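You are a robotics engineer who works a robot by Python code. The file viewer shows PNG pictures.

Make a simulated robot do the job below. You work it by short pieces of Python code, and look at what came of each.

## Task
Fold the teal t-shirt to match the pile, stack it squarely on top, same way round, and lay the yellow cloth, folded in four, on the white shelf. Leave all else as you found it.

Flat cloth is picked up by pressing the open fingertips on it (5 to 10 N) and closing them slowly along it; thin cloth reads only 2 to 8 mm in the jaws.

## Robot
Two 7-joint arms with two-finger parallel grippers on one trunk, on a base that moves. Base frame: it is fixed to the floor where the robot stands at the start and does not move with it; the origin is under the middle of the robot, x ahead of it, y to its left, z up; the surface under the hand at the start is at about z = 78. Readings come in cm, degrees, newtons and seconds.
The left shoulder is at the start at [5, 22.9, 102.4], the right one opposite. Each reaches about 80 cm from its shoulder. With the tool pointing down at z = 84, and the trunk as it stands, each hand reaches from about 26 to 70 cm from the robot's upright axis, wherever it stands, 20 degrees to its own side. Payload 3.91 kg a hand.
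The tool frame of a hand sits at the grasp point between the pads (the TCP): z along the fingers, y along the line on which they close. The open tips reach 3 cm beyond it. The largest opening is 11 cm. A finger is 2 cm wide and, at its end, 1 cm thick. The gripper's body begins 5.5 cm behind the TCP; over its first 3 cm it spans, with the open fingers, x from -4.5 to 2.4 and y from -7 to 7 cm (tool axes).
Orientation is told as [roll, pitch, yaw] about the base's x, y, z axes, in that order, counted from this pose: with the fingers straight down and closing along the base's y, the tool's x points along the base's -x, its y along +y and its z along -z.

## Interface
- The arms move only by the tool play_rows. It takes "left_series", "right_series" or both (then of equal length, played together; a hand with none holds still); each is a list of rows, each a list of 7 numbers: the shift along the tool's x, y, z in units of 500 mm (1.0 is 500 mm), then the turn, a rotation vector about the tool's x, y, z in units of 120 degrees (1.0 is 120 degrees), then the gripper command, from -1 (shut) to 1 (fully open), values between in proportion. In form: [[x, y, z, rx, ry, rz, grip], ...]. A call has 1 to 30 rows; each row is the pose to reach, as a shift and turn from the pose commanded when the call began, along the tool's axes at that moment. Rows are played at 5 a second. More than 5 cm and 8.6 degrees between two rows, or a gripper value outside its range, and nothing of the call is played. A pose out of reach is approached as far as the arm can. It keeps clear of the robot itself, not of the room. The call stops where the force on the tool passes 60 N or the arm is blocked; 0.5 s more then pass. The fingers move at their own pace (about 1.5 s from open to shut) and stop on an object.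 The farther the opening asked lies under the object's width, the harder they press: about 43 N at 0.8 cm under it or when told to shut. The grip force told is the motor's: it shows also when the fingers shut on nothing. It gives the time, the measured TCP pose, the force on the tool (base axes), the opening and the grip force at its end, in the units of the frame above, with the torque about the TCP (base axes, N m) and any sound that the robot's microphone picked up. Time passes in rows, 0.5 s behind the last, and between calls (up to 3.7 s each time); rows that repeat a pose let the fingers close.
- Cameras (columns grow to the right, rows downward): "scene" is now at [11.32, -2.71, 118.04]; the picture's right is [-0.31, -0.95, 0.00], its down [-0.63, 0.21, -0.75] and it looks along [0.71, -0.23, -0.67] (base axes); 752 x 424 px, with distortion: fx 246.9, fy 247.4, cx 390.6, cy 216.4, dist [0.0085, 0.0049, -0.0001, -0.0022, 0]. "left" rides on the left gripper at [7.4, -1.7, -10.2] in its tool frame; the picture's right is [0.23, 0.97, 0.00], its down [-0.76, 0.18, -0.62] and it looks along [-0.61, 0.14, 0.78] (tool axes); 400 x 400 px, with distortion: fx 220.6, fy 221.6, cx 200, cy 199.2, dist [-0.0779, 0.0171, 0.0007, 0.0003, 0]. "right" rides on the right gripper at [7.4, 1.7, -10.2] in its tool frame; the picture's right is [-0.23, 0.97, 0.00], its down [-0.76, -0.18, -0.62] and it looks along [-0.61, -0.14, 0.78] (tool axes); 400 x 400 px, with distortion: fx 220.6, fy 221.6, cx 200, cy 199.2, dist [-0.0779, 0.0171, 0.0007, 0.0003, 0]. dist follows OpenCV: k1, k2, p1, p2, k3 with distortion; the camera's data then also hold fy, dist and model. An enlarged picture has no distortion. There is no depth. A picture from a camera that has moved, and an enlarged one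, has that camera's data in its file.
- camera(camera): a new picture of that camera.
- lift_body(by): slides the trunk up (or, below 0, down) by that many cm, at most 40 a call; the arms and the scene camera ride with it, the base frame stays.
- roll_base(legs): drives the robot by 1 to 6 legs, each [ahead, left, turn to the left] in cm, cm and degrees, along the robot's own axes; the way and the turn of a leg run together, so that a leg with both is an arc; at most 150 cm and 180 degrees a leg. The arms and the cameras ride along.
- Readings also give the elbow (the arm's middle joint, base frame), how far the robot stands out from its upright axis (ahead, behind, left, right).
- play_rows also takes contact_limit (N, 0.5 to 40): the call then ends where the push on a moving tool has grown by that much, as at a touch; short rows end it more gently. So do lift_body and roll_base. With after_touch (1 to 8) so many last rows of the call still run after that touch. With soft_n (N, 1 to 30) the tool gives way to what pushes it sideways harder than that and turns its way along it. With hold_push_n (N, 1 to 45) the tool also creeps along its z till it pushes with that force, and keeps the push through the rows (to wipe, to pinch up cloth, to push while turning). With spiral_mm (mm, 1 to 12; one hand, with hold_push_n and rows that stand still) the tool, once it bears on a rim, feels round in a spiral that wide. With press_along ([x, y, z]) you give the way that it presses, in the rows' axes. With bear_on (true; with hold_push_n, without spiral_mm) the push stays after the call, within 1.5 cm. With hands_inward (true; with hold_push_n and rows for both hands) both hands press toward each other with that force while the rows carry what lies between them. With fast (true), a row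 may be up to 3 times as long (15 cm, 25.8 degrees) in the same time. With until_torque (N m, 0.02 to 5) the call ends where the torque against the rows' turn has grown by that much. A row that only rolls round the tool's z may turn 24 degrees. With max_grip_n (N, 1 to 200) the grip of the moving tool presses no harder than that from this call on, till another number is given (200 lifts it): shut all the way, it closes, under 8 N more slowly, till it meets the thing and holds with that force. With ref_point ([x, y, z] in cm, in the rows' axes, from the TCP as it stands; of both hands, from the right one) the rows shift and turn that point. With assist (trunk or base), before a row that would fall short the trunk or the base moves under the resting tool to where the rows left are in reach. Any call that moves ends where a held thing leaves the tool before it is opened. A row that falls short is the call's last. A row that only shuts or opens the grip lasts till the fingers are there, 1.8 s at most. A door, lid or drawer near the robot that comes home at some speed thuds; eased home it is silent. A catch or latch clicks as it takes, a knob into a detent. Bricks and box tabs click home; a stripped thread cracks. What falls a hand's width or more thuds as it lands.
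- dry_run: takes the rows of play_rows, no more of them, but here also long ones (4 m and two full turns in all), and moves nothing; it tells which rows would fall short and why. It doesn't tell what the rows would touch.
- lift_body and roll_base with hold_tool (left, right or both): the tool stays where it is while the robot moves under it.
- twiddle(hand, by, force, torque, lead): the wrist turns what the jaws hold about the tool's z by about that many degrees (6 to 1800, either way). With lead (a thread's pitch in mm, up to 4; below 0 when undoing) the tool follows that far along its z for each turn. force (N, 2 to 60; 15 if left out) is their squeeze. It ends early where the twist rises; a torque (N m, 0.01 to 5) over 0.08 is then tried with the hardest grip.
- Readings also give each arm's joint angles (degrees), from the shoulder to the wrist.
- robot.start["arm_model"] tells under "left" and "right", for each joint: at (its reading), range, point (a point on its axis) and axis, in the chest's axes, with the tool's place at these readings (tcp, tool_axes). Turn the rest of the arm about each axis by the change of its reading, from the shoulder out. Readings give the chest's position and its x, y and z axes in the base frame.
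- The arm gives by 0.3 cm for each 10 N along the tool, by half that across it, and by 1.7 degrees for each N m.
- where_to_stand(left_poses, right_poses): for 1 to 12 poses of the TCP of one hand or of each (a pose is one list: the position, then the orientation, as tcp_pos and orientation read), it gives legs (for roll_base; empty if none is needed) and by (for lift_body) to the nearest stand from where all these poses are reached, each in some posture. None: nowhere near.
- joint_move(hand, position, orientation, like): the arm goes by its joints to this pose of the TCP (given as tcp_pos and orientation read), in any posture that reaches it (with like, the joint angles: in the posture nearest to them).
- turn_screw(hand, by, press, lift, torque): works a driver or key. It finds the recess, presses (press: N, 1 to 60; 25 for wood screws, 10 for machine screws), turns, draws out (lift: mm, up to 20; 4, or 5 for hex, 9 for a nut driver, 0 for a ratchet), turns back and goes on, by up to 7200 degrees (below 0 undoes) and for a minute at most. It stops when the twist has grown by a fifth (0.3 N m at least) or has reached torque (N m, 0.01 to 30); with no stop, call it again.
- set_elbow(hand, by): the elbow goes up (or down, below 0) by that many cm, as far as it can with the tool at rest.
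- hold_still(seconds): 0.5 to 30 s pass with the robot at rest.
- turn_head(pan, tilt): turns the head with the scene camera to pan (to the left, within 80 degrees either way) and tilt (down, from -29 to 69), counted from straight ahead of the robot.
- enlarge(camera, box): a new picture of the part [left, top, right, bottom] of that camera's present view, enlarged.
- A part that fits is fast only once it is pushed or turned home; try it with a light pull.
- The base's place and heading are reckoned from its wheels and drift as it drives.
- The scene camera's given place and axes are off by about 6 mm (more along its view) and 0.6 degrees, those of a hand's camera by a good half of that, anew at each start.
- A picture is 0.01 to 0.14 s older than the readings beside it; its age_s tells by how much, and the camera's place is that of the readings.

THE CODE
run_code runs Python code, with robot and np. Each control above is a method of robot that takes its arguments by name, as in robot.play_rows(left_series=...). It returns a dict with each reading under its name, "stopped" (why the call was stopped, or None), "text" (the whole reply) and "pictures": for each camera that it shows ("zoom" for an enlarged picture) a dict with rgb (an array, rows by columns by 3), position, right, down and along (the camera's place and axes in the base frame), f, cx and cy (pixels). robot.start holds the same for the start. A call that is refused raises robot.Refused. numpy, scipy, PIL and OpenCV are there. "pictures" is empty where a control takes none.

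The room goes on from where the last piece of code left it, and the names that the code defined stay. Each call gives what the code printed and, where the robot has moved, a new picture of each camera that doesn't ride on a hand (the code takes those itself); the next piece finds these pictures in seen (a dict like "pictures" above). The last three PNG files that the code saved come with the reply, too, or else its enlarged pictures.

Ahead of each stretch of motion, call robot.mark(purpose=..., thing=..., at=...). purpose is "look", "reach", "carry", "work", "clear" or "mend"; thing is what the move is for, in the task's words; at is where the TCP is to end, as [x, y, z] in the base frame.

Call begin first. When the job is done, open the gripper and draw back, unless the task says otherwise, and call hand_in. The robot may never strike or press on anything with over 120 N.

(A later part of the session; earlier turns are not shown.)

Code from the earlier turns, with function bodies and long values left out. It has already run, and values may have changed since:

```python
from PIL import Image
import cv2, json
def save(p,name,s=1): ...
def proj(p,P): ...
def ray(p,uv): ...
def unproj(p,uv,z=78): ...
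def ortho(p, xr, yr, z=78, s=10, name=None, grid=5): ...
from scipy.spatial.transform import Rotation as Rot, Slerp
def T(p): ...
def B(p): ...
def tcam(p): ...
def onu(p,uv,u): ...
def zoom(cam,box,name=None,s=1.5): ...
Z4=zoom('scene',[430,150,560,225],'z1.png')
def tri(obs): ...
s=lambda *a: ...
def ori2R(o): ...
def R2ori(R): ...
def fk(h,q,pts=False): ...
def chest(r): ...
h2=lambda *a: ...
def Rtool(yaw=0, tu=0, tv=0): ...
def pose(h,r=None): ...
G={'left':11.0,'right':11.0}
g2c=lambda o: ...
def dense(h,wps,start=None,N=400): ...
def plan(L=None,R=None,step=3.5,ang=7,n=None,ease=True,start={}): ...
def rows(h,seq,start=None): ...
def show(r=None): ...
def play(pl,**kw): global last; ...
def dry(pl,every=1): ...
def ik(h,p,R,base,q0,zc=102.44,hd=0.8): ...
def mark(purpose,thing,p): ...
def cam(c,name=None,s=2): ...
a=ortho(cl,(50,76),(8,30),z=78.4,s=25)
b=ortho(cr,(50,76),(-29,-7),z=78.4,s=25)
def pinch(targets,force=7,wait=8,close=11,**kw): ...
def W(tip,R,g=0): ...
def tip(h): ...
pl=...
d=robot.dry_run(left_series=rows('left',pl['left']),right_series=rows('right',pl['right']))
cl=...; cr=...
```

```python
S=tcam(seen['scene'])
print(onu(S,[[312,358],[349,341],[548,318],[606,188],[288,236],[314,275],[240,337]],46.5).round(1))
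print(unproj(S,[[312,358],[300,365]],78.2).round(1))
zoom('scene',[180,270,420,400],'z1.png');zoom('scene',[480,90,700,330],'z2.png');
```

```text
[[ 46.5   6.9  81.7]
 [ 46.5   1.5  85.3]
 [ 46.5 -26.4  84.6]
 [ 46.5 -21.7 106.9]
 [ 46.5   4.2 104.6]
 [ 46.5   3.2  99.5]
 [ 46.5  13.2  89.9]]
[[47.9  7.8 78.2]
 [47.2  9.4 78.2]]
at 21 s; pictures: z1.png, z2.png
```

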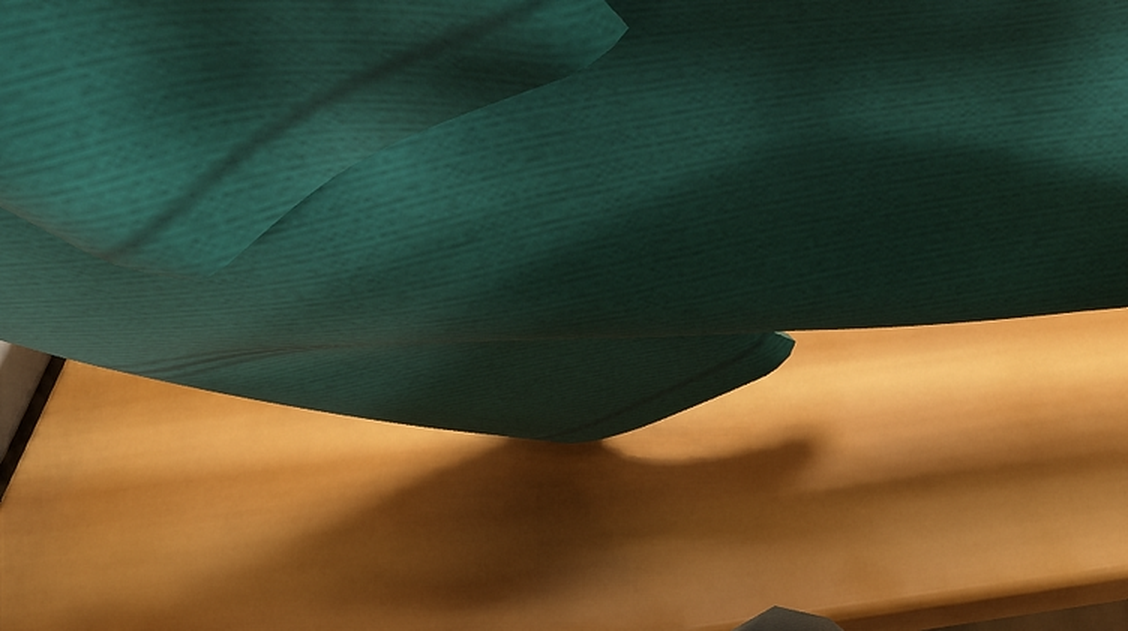

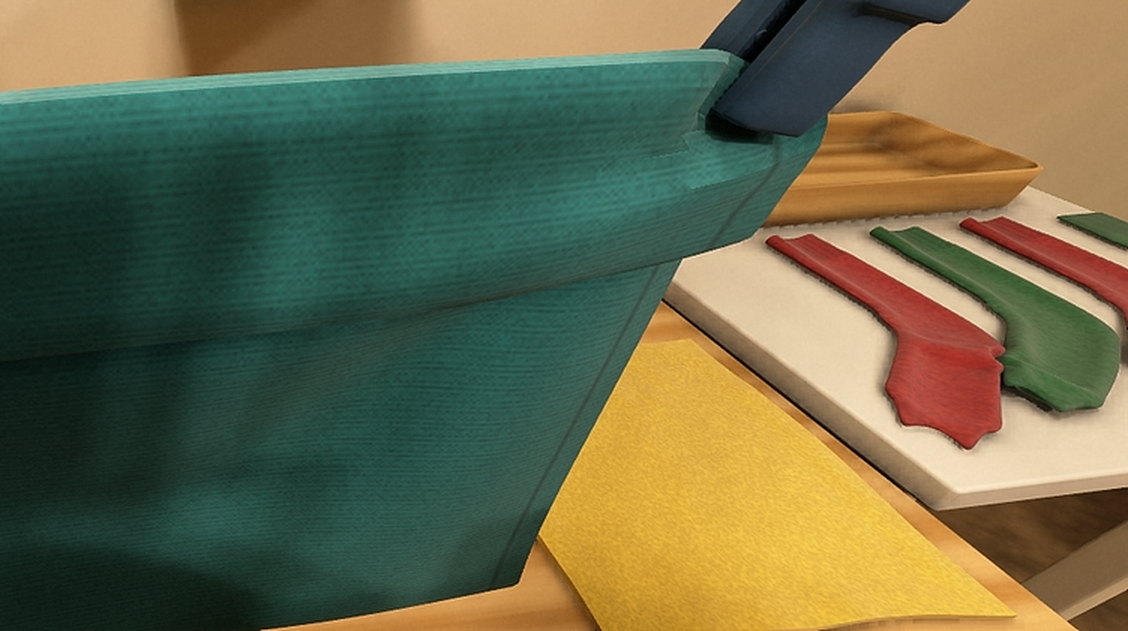

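```python
pl1=plan(L=[W([45.2,17.2,113.8],Rtool(90,-14,6)),W([48,17,110],Rtool(87,-12,4))],
        R=[W([45.2,-19.9,113.8],Rtool(-90,14,6)),W([45.4,-20,110],Rtool(-93,12,4))],step=1.3,ease=False)
st={h:pl1[h][-1][:2] for h in pl1}
pl2=plan(L=[W([56.5,16.6,103],Rtool(79,-7,0)),W([69,16.4,91.5],Rtool(78,-2,-5)),W([77,16.4,82.7],Rtool(78,0,-10)),W([80,16.4,79.7],Rtool(78,0,-12))],
        R=[W([48.3,-19.6,103],Rtool(-101,12,2)),W([61,-19.9,91],Rtool(-102,14,2)),W([69.3,-20,82.2],Rtool(-102,15,2)),W([72.3,-20,79.6],Rtool(-102,15,0))],step=2.2,start=st)
pl={h:pl1[h]+pl2[h] for h in pl1};print(len(pl['left']))
d=robot.dry_run(left_series=rows('left',pl['left'][::-1][::2][::-1]),right_series=rows('right',pl['right'][::-1][::2][::-1]));print(d['text'])
for a,b in zip(pl['left'],pl['right']):
    ta=a[0]+3*a[1][:,2];tb=b[0]+3*b[1][:,2];print(ta.round(1),tb.round(1),round(np.linalg.norm(ta-tb),2))
```

```text
29
every row is in reach
[ 45.6  17.2 113.2] [ 45.7 -19.9 113.2] 37.12
[ 45.2  17.2 113.8] [ 45.2 -19.9 113.8] 37.11
[ 45.3  17.2 113.6] [ 45.2 -19.9 113.6] 37.13
[ 45.7  17.2 113. ] [ 45.2 -20.  113. ] 37.13
[ 46.6  17.1 111.9] [ 45.3 -20.  111.9] 37.11
[ 48.  17. 110.] [ 45.4 -20.  110. ] 37.09
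[ 48.8  16.9 109.4] [ 45.5 -19.9 109.4] 37.04
[ 50.4  16.9 108.1] [ 45.9 -19.8 108.1] 36.96
[ 52.   16.8 106.8] [ 46.3 -19.7 106.8] 36.94
[ 53.6  16.7 105.4] [ 47.  -19.7 105.5] 36.95
[ 55.2  16.6 104.1] [ 47.7 -19.6 104.1] 37.02
[ 56.7  16.6 102.8] [ 48.4 -19.6 102.8] 37.13
[ 58.3  16.5 101.5] [ 49.4 -19.6 101.4] 37.22
[ 59.8  16.5 100.1] [ 50.7 -19.6 100. ] 37.26
[61.3 16.5 98.8] [ 52.2 -19.7  98.6] 37.26
[62.8 16.4 97.4] [ 53.9 -19.7  97.2] 37.25
[64.3 16.4 96. ] [ 55.6 -19.8  95.7] 37.22
[65.8 16.4 94.7] [ 57.4 -19.8  94.3] 37.19
[67.2 16.4 93.3] [ 59.1 -19.9  92.8] 37.17
[68.7 16.4 91.8] [ 60.7 -19.9  91.3] 37.17
[70.1 16.4 90.4] [ 62.1 -19.9  89.8] 37.18
[71.5 16.4 88.9] [ 63.6 -19.9  88.3] 37.19
[72.8 16.4 87.3] [ 65.  -20.   86.7] 37.2
[74.2 16.4 85.8] [ 66.4 -20.   85.1] 37.2
[75.6 16.4 84.2] [ 67.8 -20.   83.6] 37.21
[77.  16.4 82.7] [ 69.3 -20.   82.2] 37.21
[78.4 16.4 81.3] [ 70.7 -20.   80.9] 37.21
[79.5 16.4 80.2] [ 71.8 -20.   80. ] 37.21
[80.  16.4 79.7] [ 72.3 -20.   79.6] 37.21
at 21 s; pictures: scene
```

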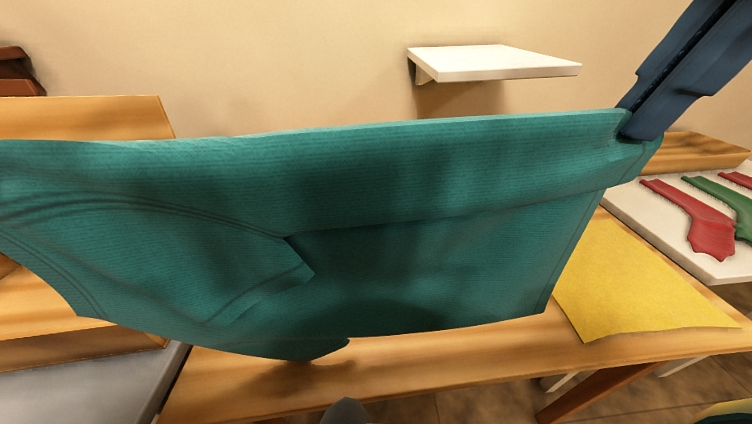

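```python
mark('work','teal t-shirt',pl['left'][-1][0])
play({h:pl[h][:17] for h in pl})
```

```text
t 24.9 stopped None
left p [64.5  16.61 99.07] z [-0.05 -0.07 -1.  ] y [-0.98  0.2   0.04] F [-0.1 -0.5 -0.6] open 0.4 gf 43.0 elb [ 48.  41. 110.] q [108.1, 40.8, -86.2, 95.7, -69.5, 102.2, -43.9]
right p [ 55.48 -20.49  98.65] z [ 0.03  0.22 -0.97] y [ 0.98 -0.19 -0.01] F [0.4 0.5 0. ] open 0.33 gf 43.1 elb [ 38. -50. 114.] q [135.7, 60.1, -112.4, 122.2, -57.2, 81.9, -19.6]
chest [ 20.   -0.9 102.4] [19.35, -6.19, -14.5]
["left joints allow a turn about the tool's z of: [130.0, -240.0]", "right joints allow a turn about the tool's z of: [200.0, -160.0]"]
at 25 s; pictures: scene
```

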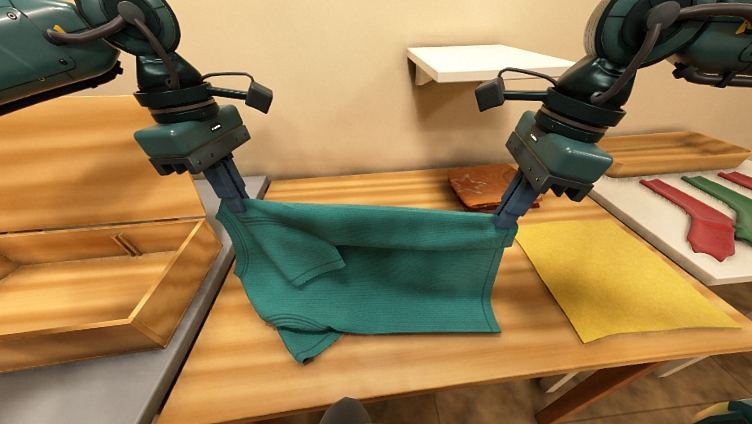

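```python
Zs=zoom('scene',[220,260,400,380],'z1.png')
ortho(tcam(seen['scene']),(38,70),(-28,28),z=78.4,s=18,name='o.png');
```

```text
at 25 s; pictures: z1.png, o.png
```

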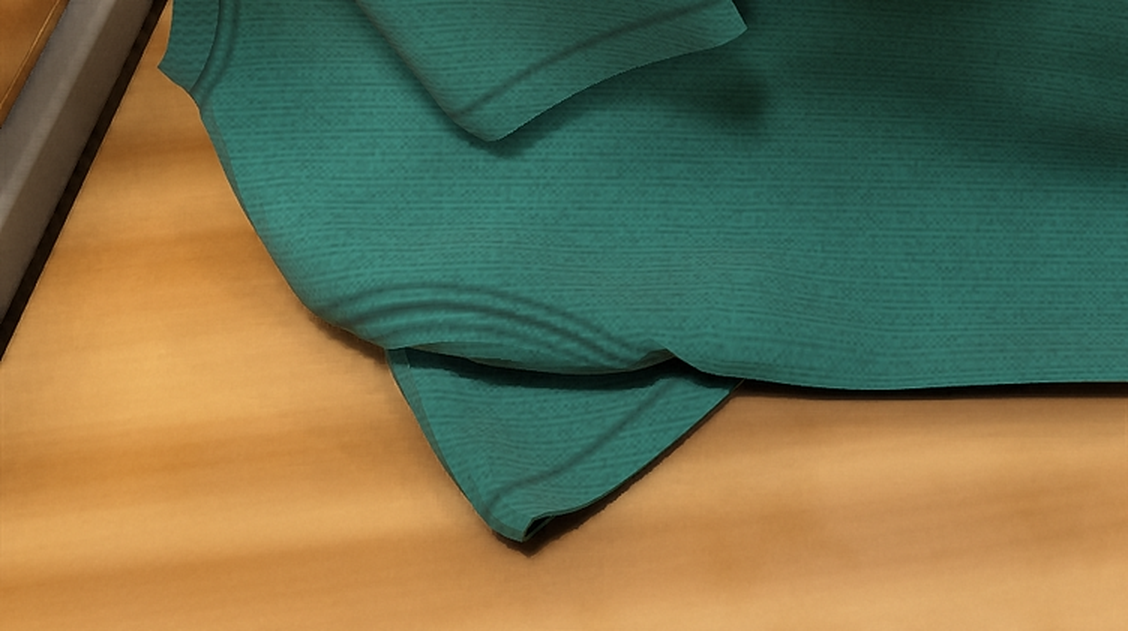

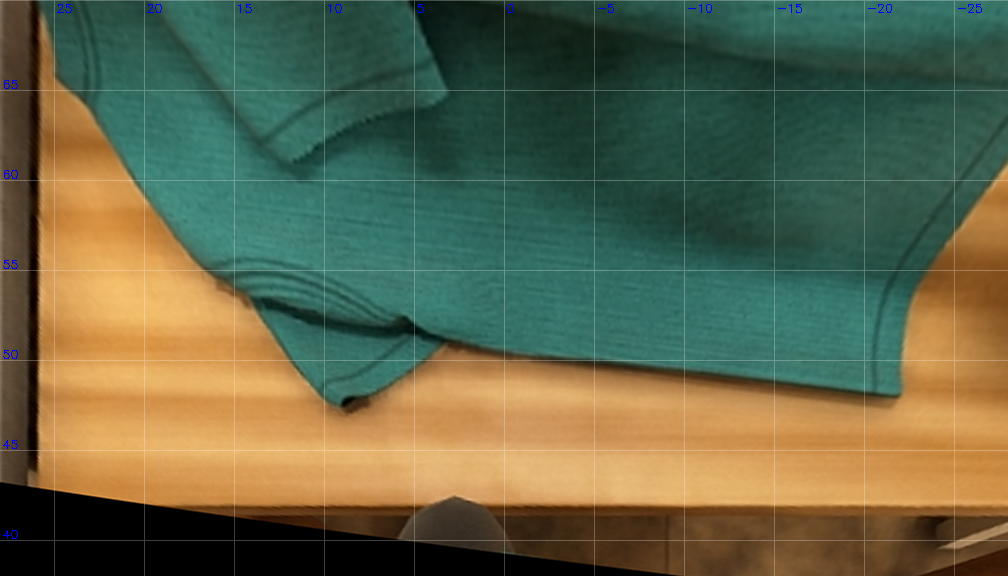

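```python
pl=plan(L=[W([71,16.3,90.5],Rtool(77,-2,-4)),W([78.3,16.2,82.5],Rtool(76.5,0,-6)),W([81.3,16.2,79.8],Rtool(76,0,-7))],
        R=[W([62,-19.8,90],Rtool(-103,14,2)),W([69.3,-19.8,82.2],Rtool(-103.5,15,2)),W([72.4,-19.8,79.6],Rtool(-104,15,0))],step=2.2)
d=robot.dry_run(left_series=rows('left',pl['left']),right_series=rows('right',pl['right']));print(d['text'])
if 'every row' in d['text']:
    play(pl)
    cl=cam('left','l.png');cr=cam('right','r.png')
    ortho(cam('scene'),(38,95),(-30,30),z=78.5,s=16,name='o.png')
```

```text
every row is in reach
t 28.5 stopped None
left p [81.64 16.13 82.73] z [-0.12  0.   -0.99] y [-0.96  0.24  0.11] F [ 0.1 -0.5 -0.1] open 0.4 gf 42.8 elb [ 56.  26. 103.] q [90.6, 10.0, -94.7, 33.8, -83.4, 94.2, -81.3]
right p [ 72.4  -20.55  82.52] z [ 0.01  0.26 -0.96] y [ 0.97 -0.24 -0.06] F [-0.1  0.2  0.1] open 0.33 gf 42.8 elb [ 49. -43. 109.] q [107.2, 42.0, -118.9, 86.9, -63.2, 64.2, -39.9]
chest [ 20.   -0.9 102.4] [19.34, -6.19, -14.5]
["left joints allow a turn about the tool's z of: [90.0, -250.0]", "right joints allow a turn about the tool's z of: [220.0, -130.0]"]
at 29 s; pictures: scene, l.png, r.png, o.png
```

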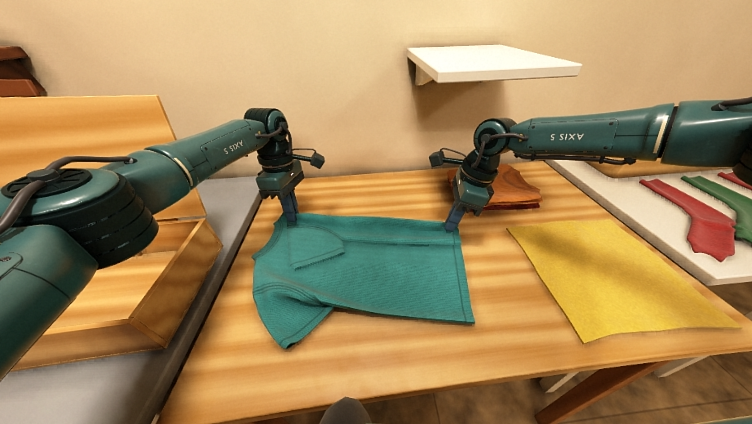

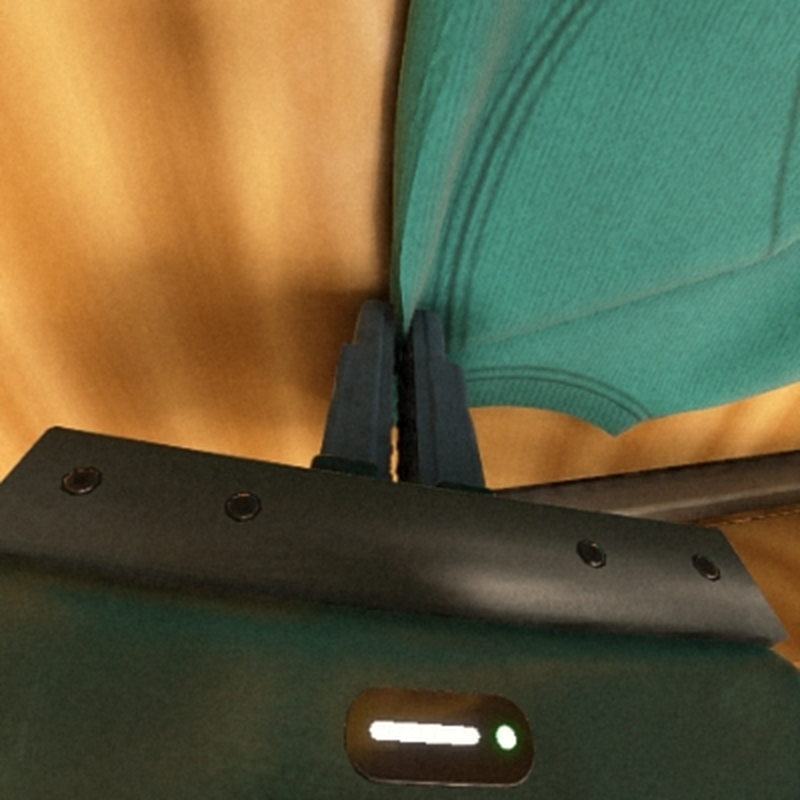

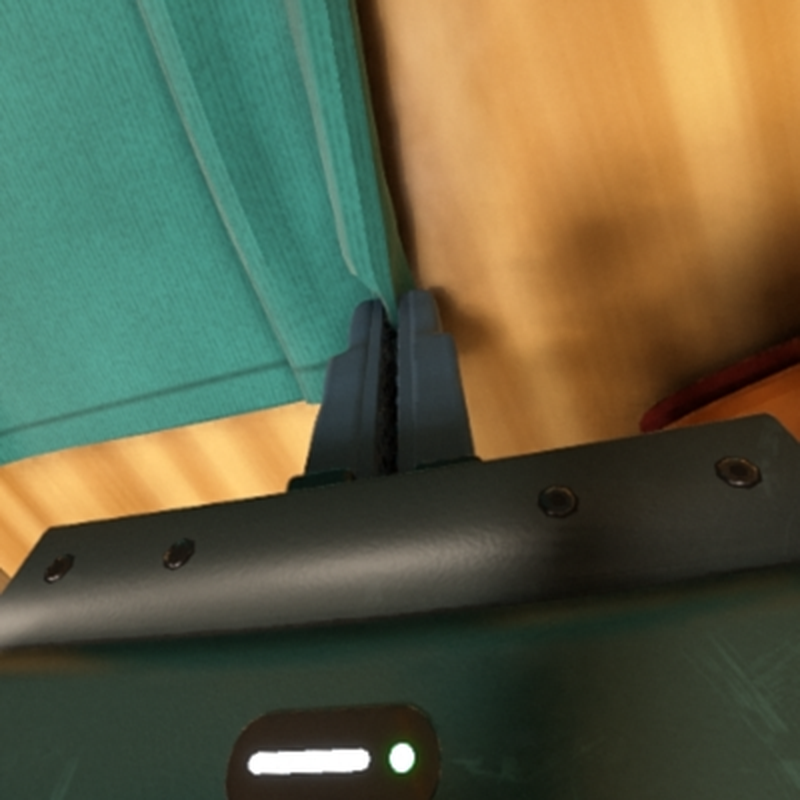

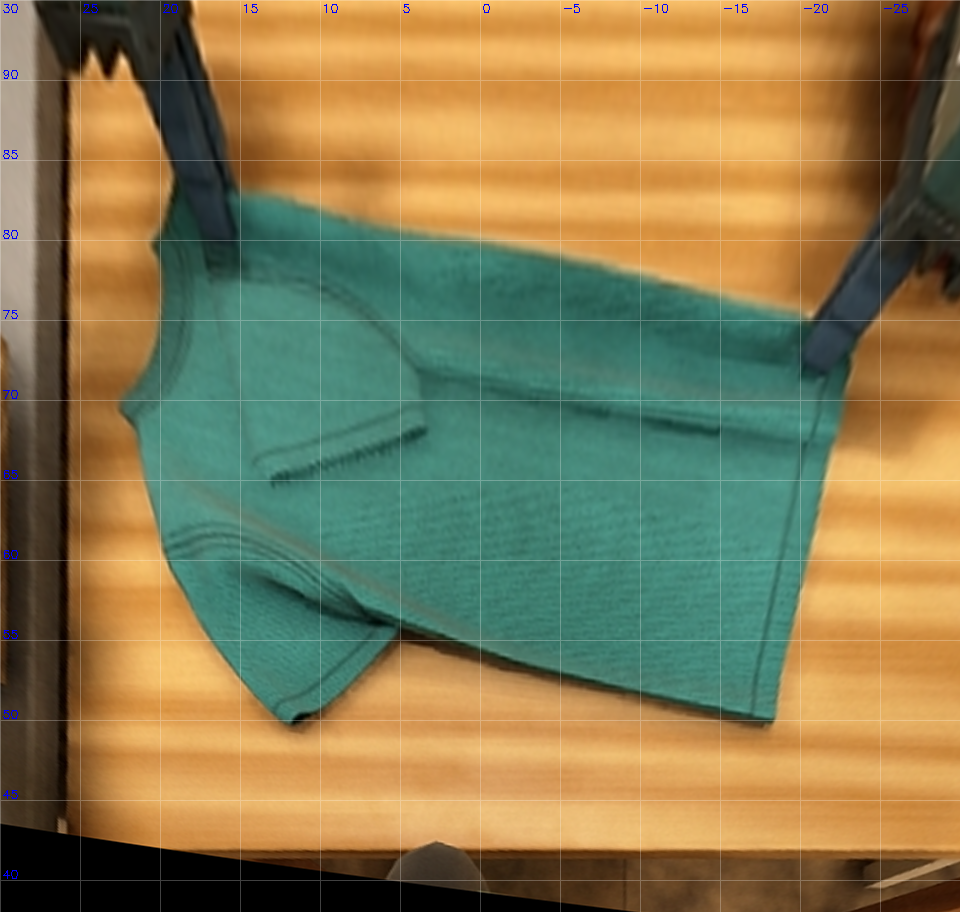

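```python
pl1=plan(L=[W([82.8,15.9,79.9],Rtool(76,0,-2),3),W([84,15.6,83.2],Rtool(77,0,6),3.5)],
        R=[W([73.9,-20.2,79.8],Rtool(-104,15,6),3),W([75,-20.4,83.2],Rtool(-104,15,18),3.5)],n=8,ease=False)
st={h:pl1[h][-1][:2] for h in pl1};G0=dict(G);G.update(left=3.5,right=3.5)
pl2=plan(L=[W([76,15,87],Rtool(90,0,6),3.5),W([60,12.3,86],Rtool(121,0,1),3.5),W([54.6,11.6,80.6],Rtool(130),3.5)],
        R=[W([69,-19.5,86],Rtool(-104,11,15),3.5),W([57,-17,85],Rtool(-103.3,3,4),3.5),W([53.4,-16,80.4],Rtool(-103.3),3.5)],step=3.5,start=st)
G.update(G0)
pl={h:pl1[h]+pl2[h] for h in pl1};print(len(pl['left']))
d=robot.dry_run(left_series=rows('left',pl['left']),right_series=rows('right',pl['right']));print(d['text'])
if 'every row' in d['text']:
    mark('clear','teal t-shirt',pl1['left'][-1][0]);play(pl1)
    mark('reach','teal t-shirt',pl2['left'][-1][0]);play(pl2)
    cl=cam('left','l.png');cr=cam('right','r.png')
    ortho(cam('scene'),(38,95),(-30,30),z=78.6,s=16,name='o.png')
```

```text
20
every row is in reach
t 31.9 stopped None
left p [83.71 15.69 86.23] z [ 0.1  -0.   -0.99] y [-0.97  0.22 -0.1 ] F [-0.1 -0.  -0.4] open 3.51 gf 0.1 elb [ 55.  29. 105.] q [94.5, 16.0, -94.5, 47.2, -87.5, 85.4, -72.7]
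right p [ 74.11 -21.21  85.91] z [ 0.29  0.26 -0.92] y [ 0.95 -0.23  0.23] F [-0.1 -0.   0. ] open 3.54 gf 0.1 elb [ 46. -45. 110.] q [112.8, 47.7, -119.7, 97.1, -77.4, 53.3, -33.4]
chest [ 20.   -1.  102.4] [19.35, -6.19, -14.5]
["left joints allow a turn about the tool's z of: [100.0, -240.0]", "right joints allow a turn about the tool's z of: [210.0, -140.0]"]
t 34.8 stopped None
left p [54.55 11.56 83.58] z [-0. -0. -1.] y [-0.76 -0.64  0.  ] F [-0.2  0.1  0.3] open 3.51 gf 0.0 elb [ 49.  41. 106.] q [98.2, 40.5, -98.5, 125.1, -86.6, 83.7, 33.3]
right p [ 53.4  -15.98  83.22] z [ 0. -0. -1.] y [ 0.97 -0.23  0.01] F [0.3 0.2 0.5] open 3.54 gf 0.0 elb [ 47. -43. 115.] q [122.3, 40.9, -125.7, 130.6, -79.4, 65.3, 3.9]
chest [ 20.   -1.  102.4] [19.35, -6.19, -14.5]
["left joints allow a turn about the tool's z of: [200.0, -140.0]", "right joints allow a turn about the tool's z of: [170.0, -170.0]"]
at 35 s; pictures: scene, l.png, r.png, o.png
```

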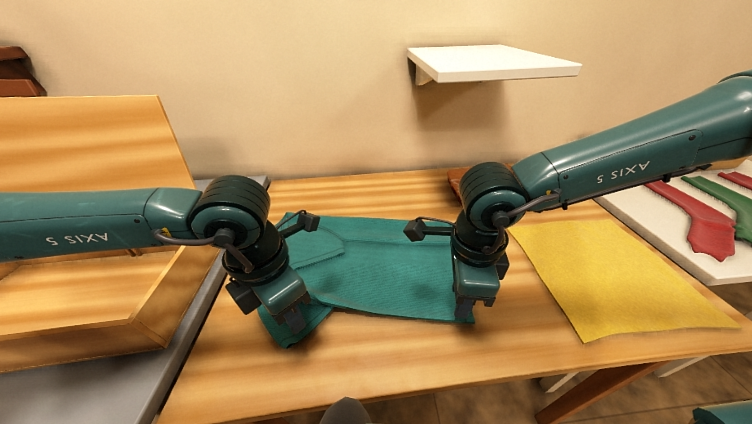

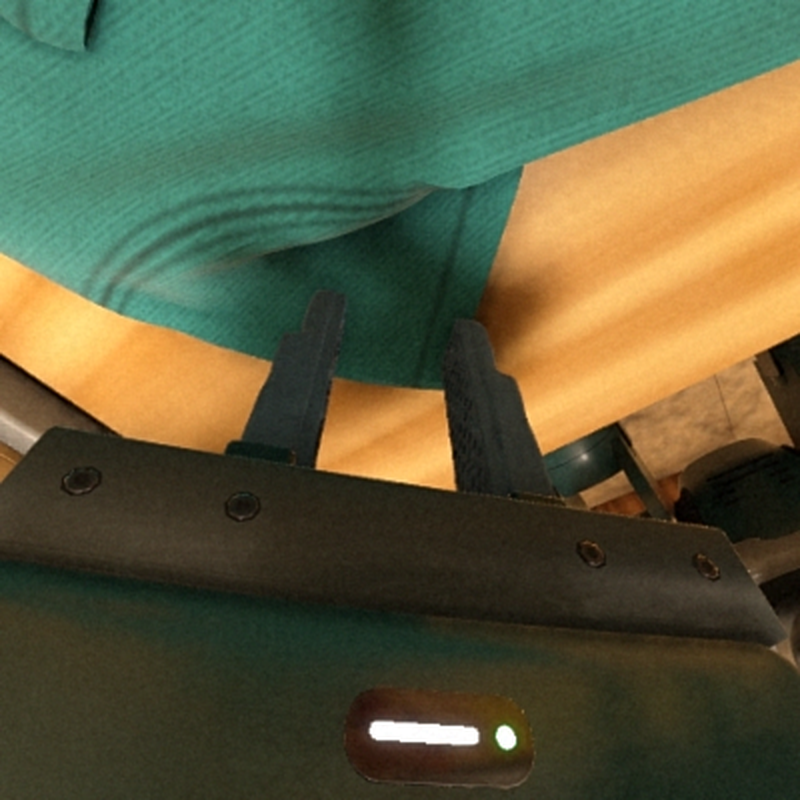

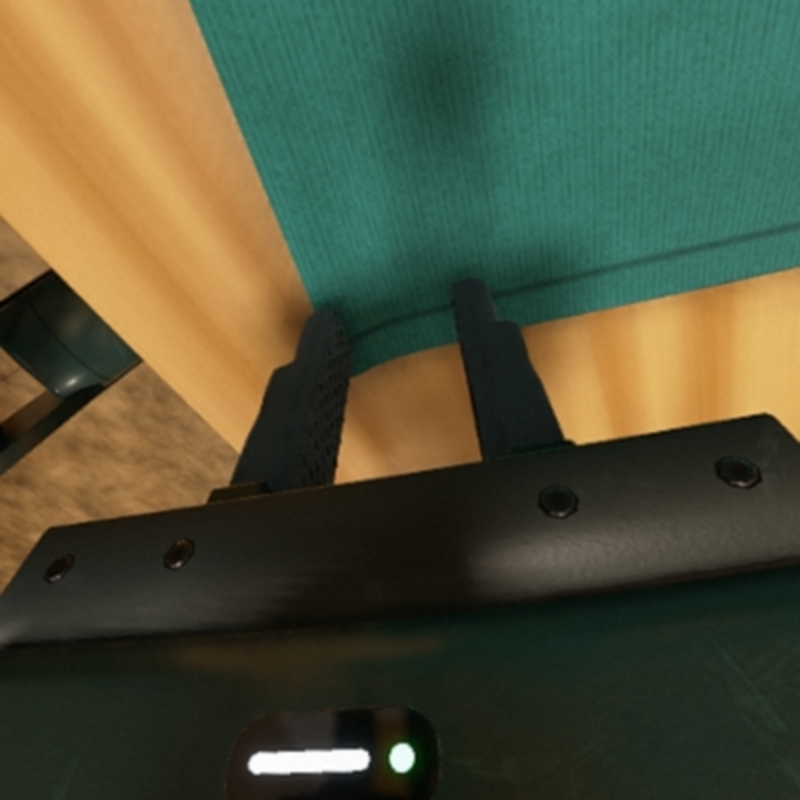

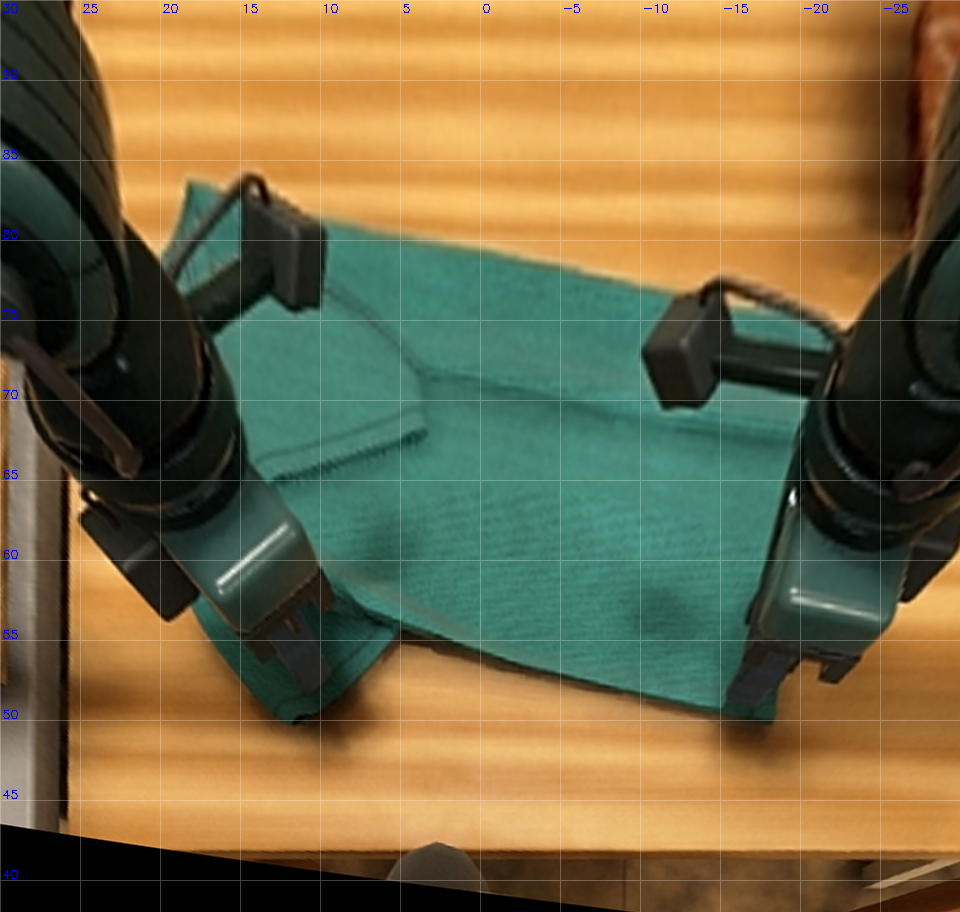

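```python
def foot(im,xr,yr,s,c,R,op,col=(255,0,0)):
    for sg in(1,-1):
        P=[np.array(c[:2])+(R[:,1]*sg*(op/2+a)+R[:,0]*b)[:2] for a,b in((0,-1),(0,1),(1,1),(1,-1))]
        cv2.polylines(im,[np.array([[(yr[1]-p[1])*s,(xr[1]-p[0])*s] for p in P]).round().astype(np.int32)],True,col,1)
def handview(h,c=None,z=78.6,half=11,s=25,tgt=None):
    c=c or cam(h);t=tip(h);xr=(round(t[0])-half,round(t[0])+half);yr=(round(t[1])-half,round(t[1])+half)
    im=ortho(c,xr,yr,z=z,s=s);foot(im,xr,yr,s,t if tgt is None else tgt,pose(h)[1],G[h]);return im
Image.fromarray(np.hstack([handview('left',cl,78.7),handview('right',cr,78.5)])).save('o.png')
```

```text
at 35 s; pictures: o.png
```

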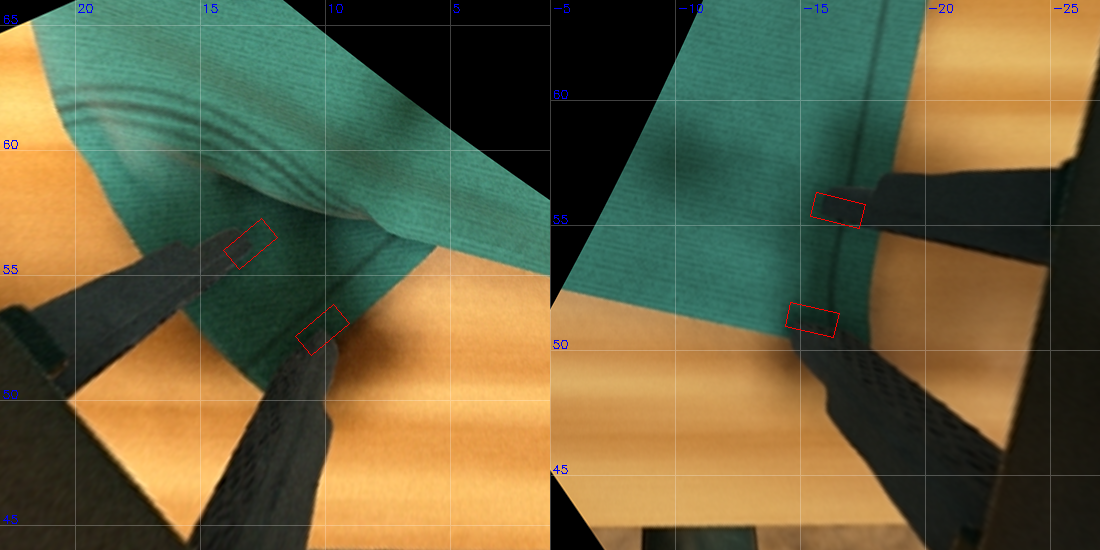

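```python
mark('reach','teal t-shirt',[54.65,11.7,81.4])
pinch({'left':[54.65,11.7],'right':[53.2,-15.9]},wait=9,close=8)
cl=cam('left','l.png');cr=cam('right','r.png')
Image.fromarray(np.hstack([handview('left',cl,78.7),handview('right',cr,78.5)])).save('o.png')
```

```text
t 44.1 stopped None
left p [54.67 11.68 81.44] z [ 0. -0. -1.] y [-0.76 -0.64  0.  ] F [0.1 0.7 7. ] open 0.33 gf 11.7 elb [ 49.  41. 104.] q [95.5, 40.5, -100.2, 124.8, -90.3, 82.0, 33.2]
right p [ 53.25 -15.89  81.2 ] z [ 0.01 -0.   -1.  ] y [ 0.97 -0.23  0.01] F [ 0.  -0.4  7. ] open 0.34 gf 9.7 elb [ 48. -42. 114.] q [119.4, 40.1, -127.1, 130.8, -83.8, 63.2, 6.1]
chest [ 19.9  -1.  102.4] [19.35, -6.19, -14.5]
["left joints allow a turn about the tool's z of: [200.0, -140.0]", "right joints allow a turn about the tool's z of: [170.0, -180.0]"]
at 44 s; pictures: scene, l.png, r.png, o.png
```

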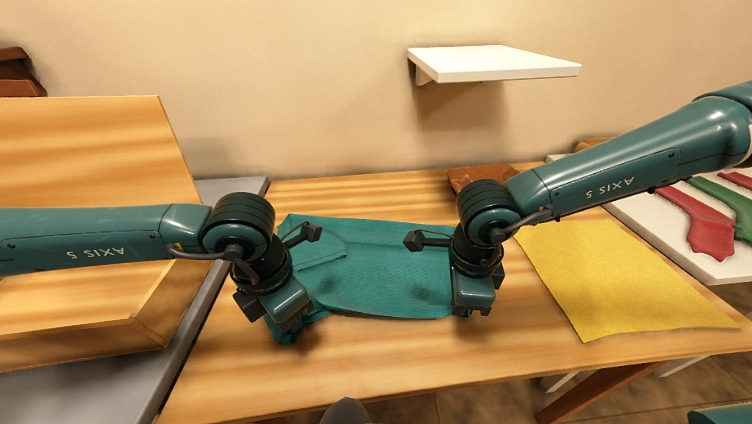

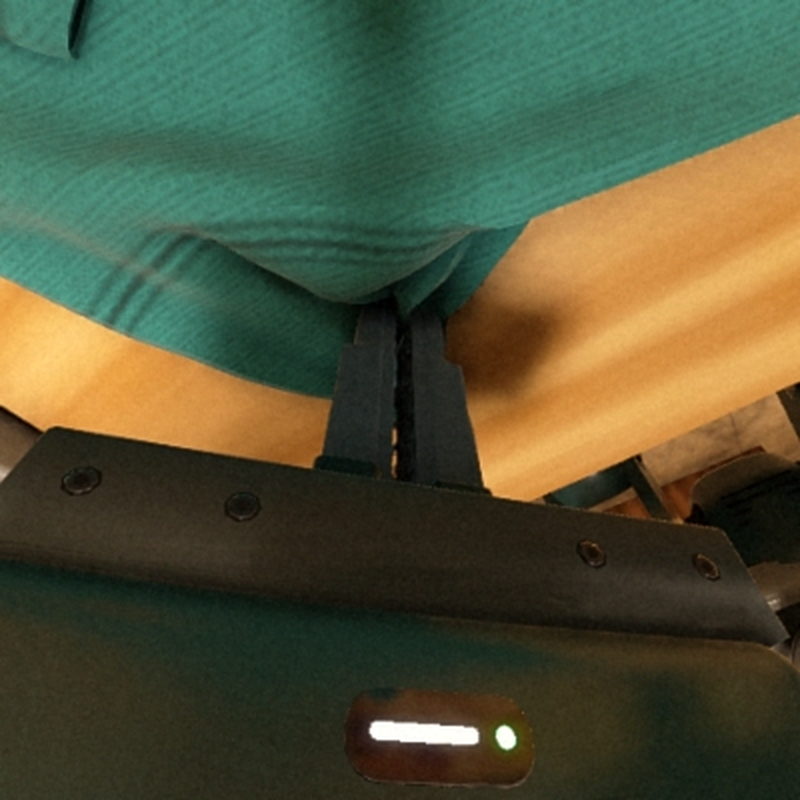

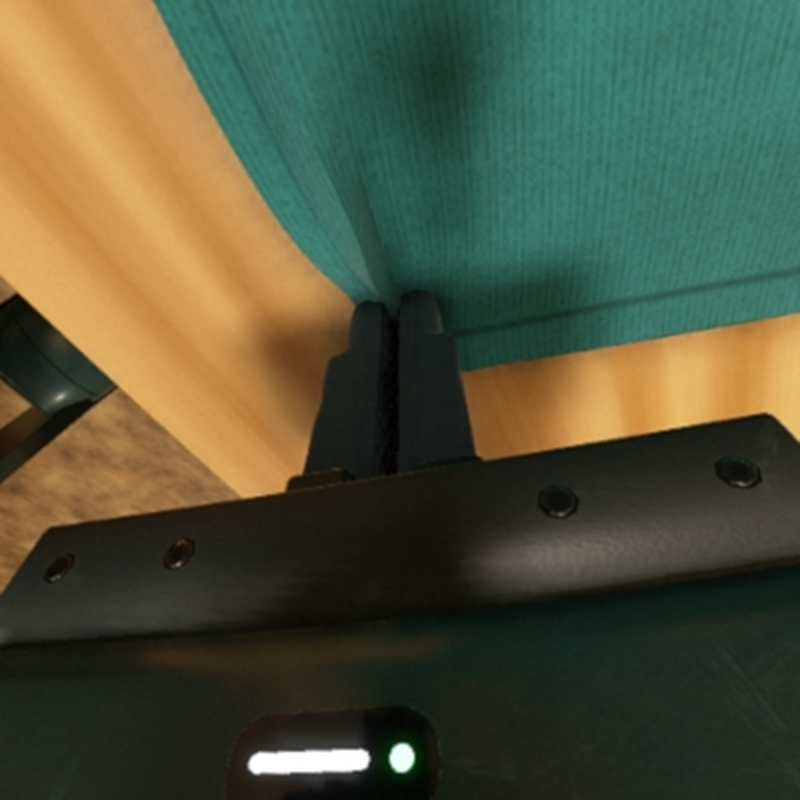

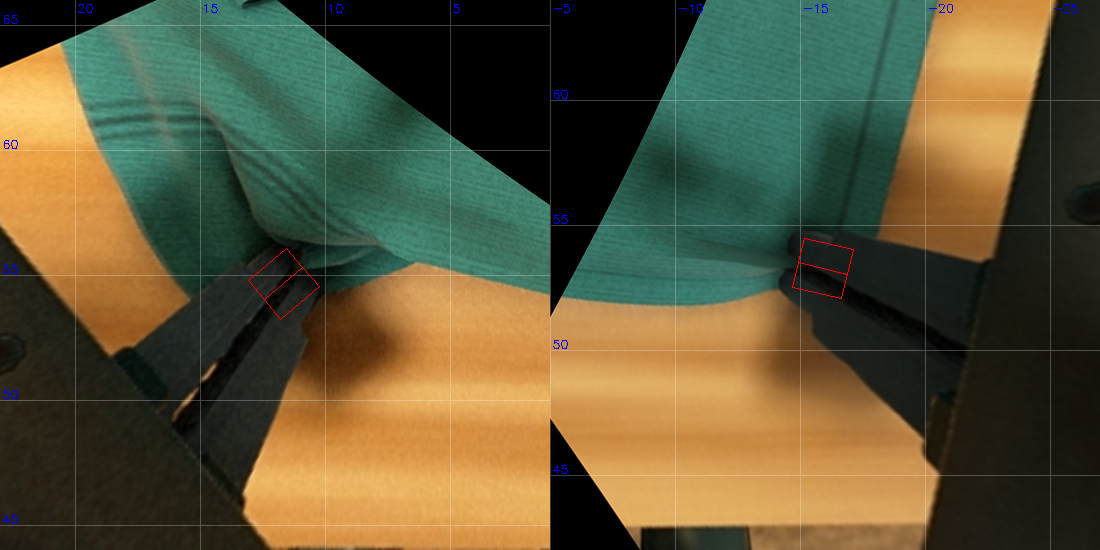

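```python
Zs=zoom('scene',[255,180,495,350],'z1.png')
ortho(Zs,(45,90),(-27,27),z=78.9,s=20,name='o.png');
# pile from the right hand camera's earlier look is gone; use the scene view
ortho(Z4,(70,100),(-52,-22),z=81.7,s=25,name='o2.png');
```

```text
at 44 s; pictures: z1.png, o.png, o2.png
```

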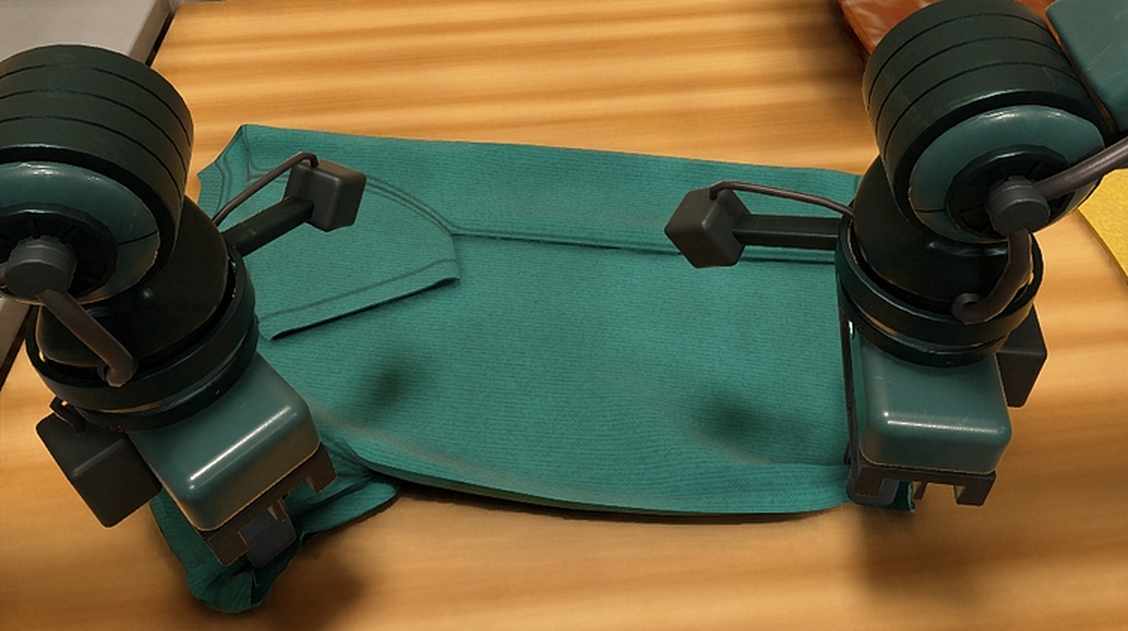

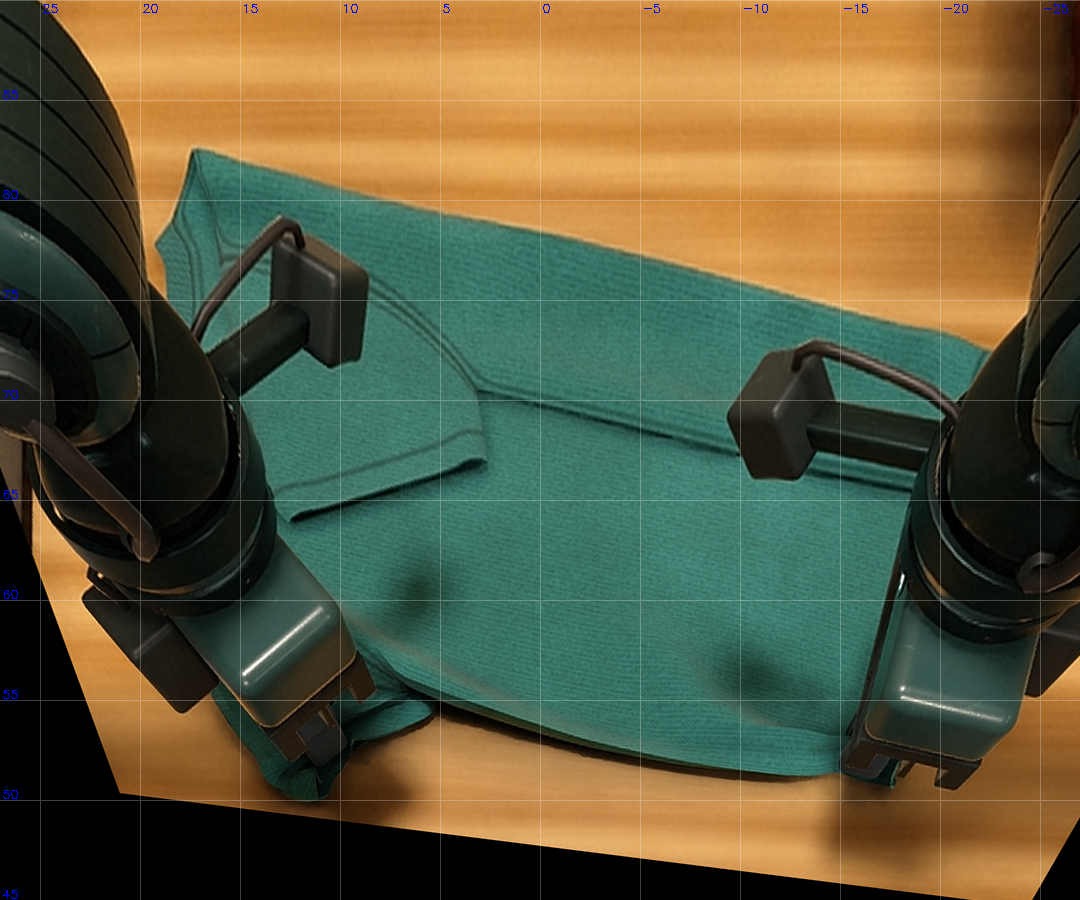

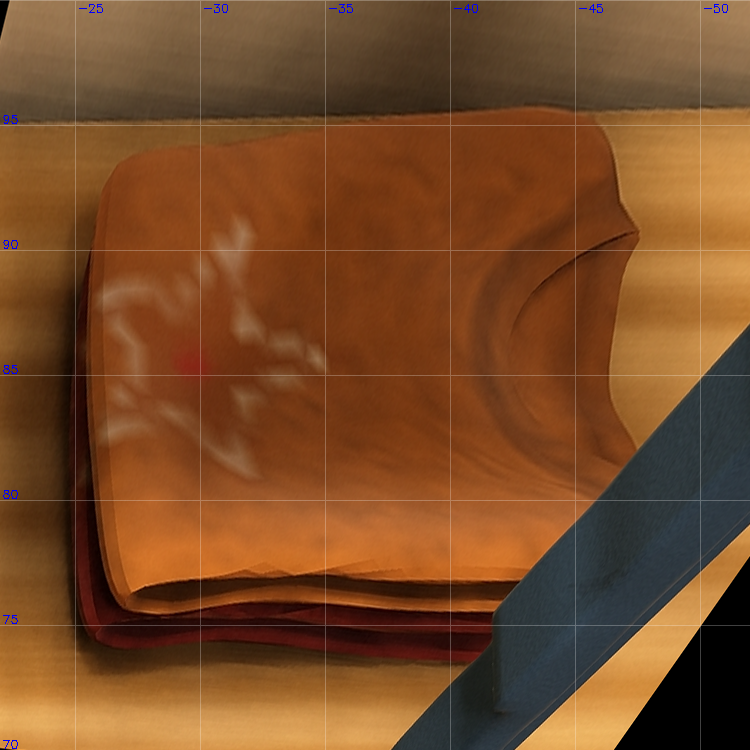

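```python
def Rlean(yaw,dirv,a):
    dv=np.array([dirv[0],dirv[1],0.]);dv/=np.linalg.norm(dv)
    return Rot.from_rotvec(np.cross([0,0,1.],dv)*np.radians(a)).as_matrix()@Rtool(yaw)
O=np.array([53.25,-15.9,78.3]);dd=np.array([0.247,0.969,0]);mm=np.array([0.969,-0.247,0])
Q=lambda d,m,z:O+d*dd+m*mm+[0,0,z]
def Lf(yaw,a): return Rlean(yaw,-Rtool(yaw)[:,1],a)
pl=plan(L=[W(Q(28,-5.8,2.5),Lf(123,0)),W(Q(30.3,-5,7),Lf(103,3)),W(Q(31,0,11),Lf(86,9)),W(Q(31,4,11.7),Lf(72,15)),W(Q(31,9,8.5),Lf(57,22)),W(Q(31,12,4.6),Lf(48,28)),W(Q(31,13,2.3),Lf(45,30))],
        R=[W(Q(0,0.2,1.2),Rlean(-103.5,mm,1)),W(Q(0,1,3),Rlean(-104,mm,6)),W(Q(0,2.3,4.5),Rlean(-104,mm,13)),W(Q(0,3.5,4.9),Rlean(-104,mm,20)),W(Q(0,5,4),Rlean(-104,mm,28)),W(Q(0,5.7,2.9),Rlean(-104,mm,33)),W(Q(0,5.9,2.0),Rlean(-104,mm,35))],step=2,ang=6)
print(len(pl['left']))
d=robot.dry_run(left_series=rows('left',pl['left']),right_series=rows('right',pl['right']));print(d['text'])
if 'every row' in d['text']:
    mark('work','teal t-shirt',pl['left'][-1][0]);play(pl)
    cl=cam('left','l.png');cr=cam('right','r.png')
    Zs=zoom('scene',[245,170,495,340])
    ortho(Zs,(45,90),(-27,27),z=79.2,s=20,name='o.png')
```

```text
20
every row is in reach
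t 48.6 stopped None
left p [74.5   9.83 82.84] z [-0.35  0.36 -0.86] y [-0.61  0.61  0.5 ] F [ 0.3 -0.2  0.7] open 0.3 gf 10.9 elb [ 55.  18. 104.] q [93.7, -5.3, -115.2, 31.8, -72.5, 109.8, -102.4]
right p [ 60.63 -17.8   82.56] z [-0.56  0.14 -0.82] y [ 0.79 -0.2  -0.58] F [0.2 0.8 0.4] open 0.33 gf 8.7 elb [ 51. -40. 108.] q [104.6, 36.2, -119.5, 89.2, -46.6, 88.2, -33.7]
chest [ 20.   -1.  102.4] [19.35, -6.19, -14.5]
["left joints allow a turn about the tool's z of: [70.0, -280.0]", "right joints allow a turn about the tool's z of: [220.0, -150.0]"]
at 49 s; pictures: scene, l.png, r.png, o.png
```

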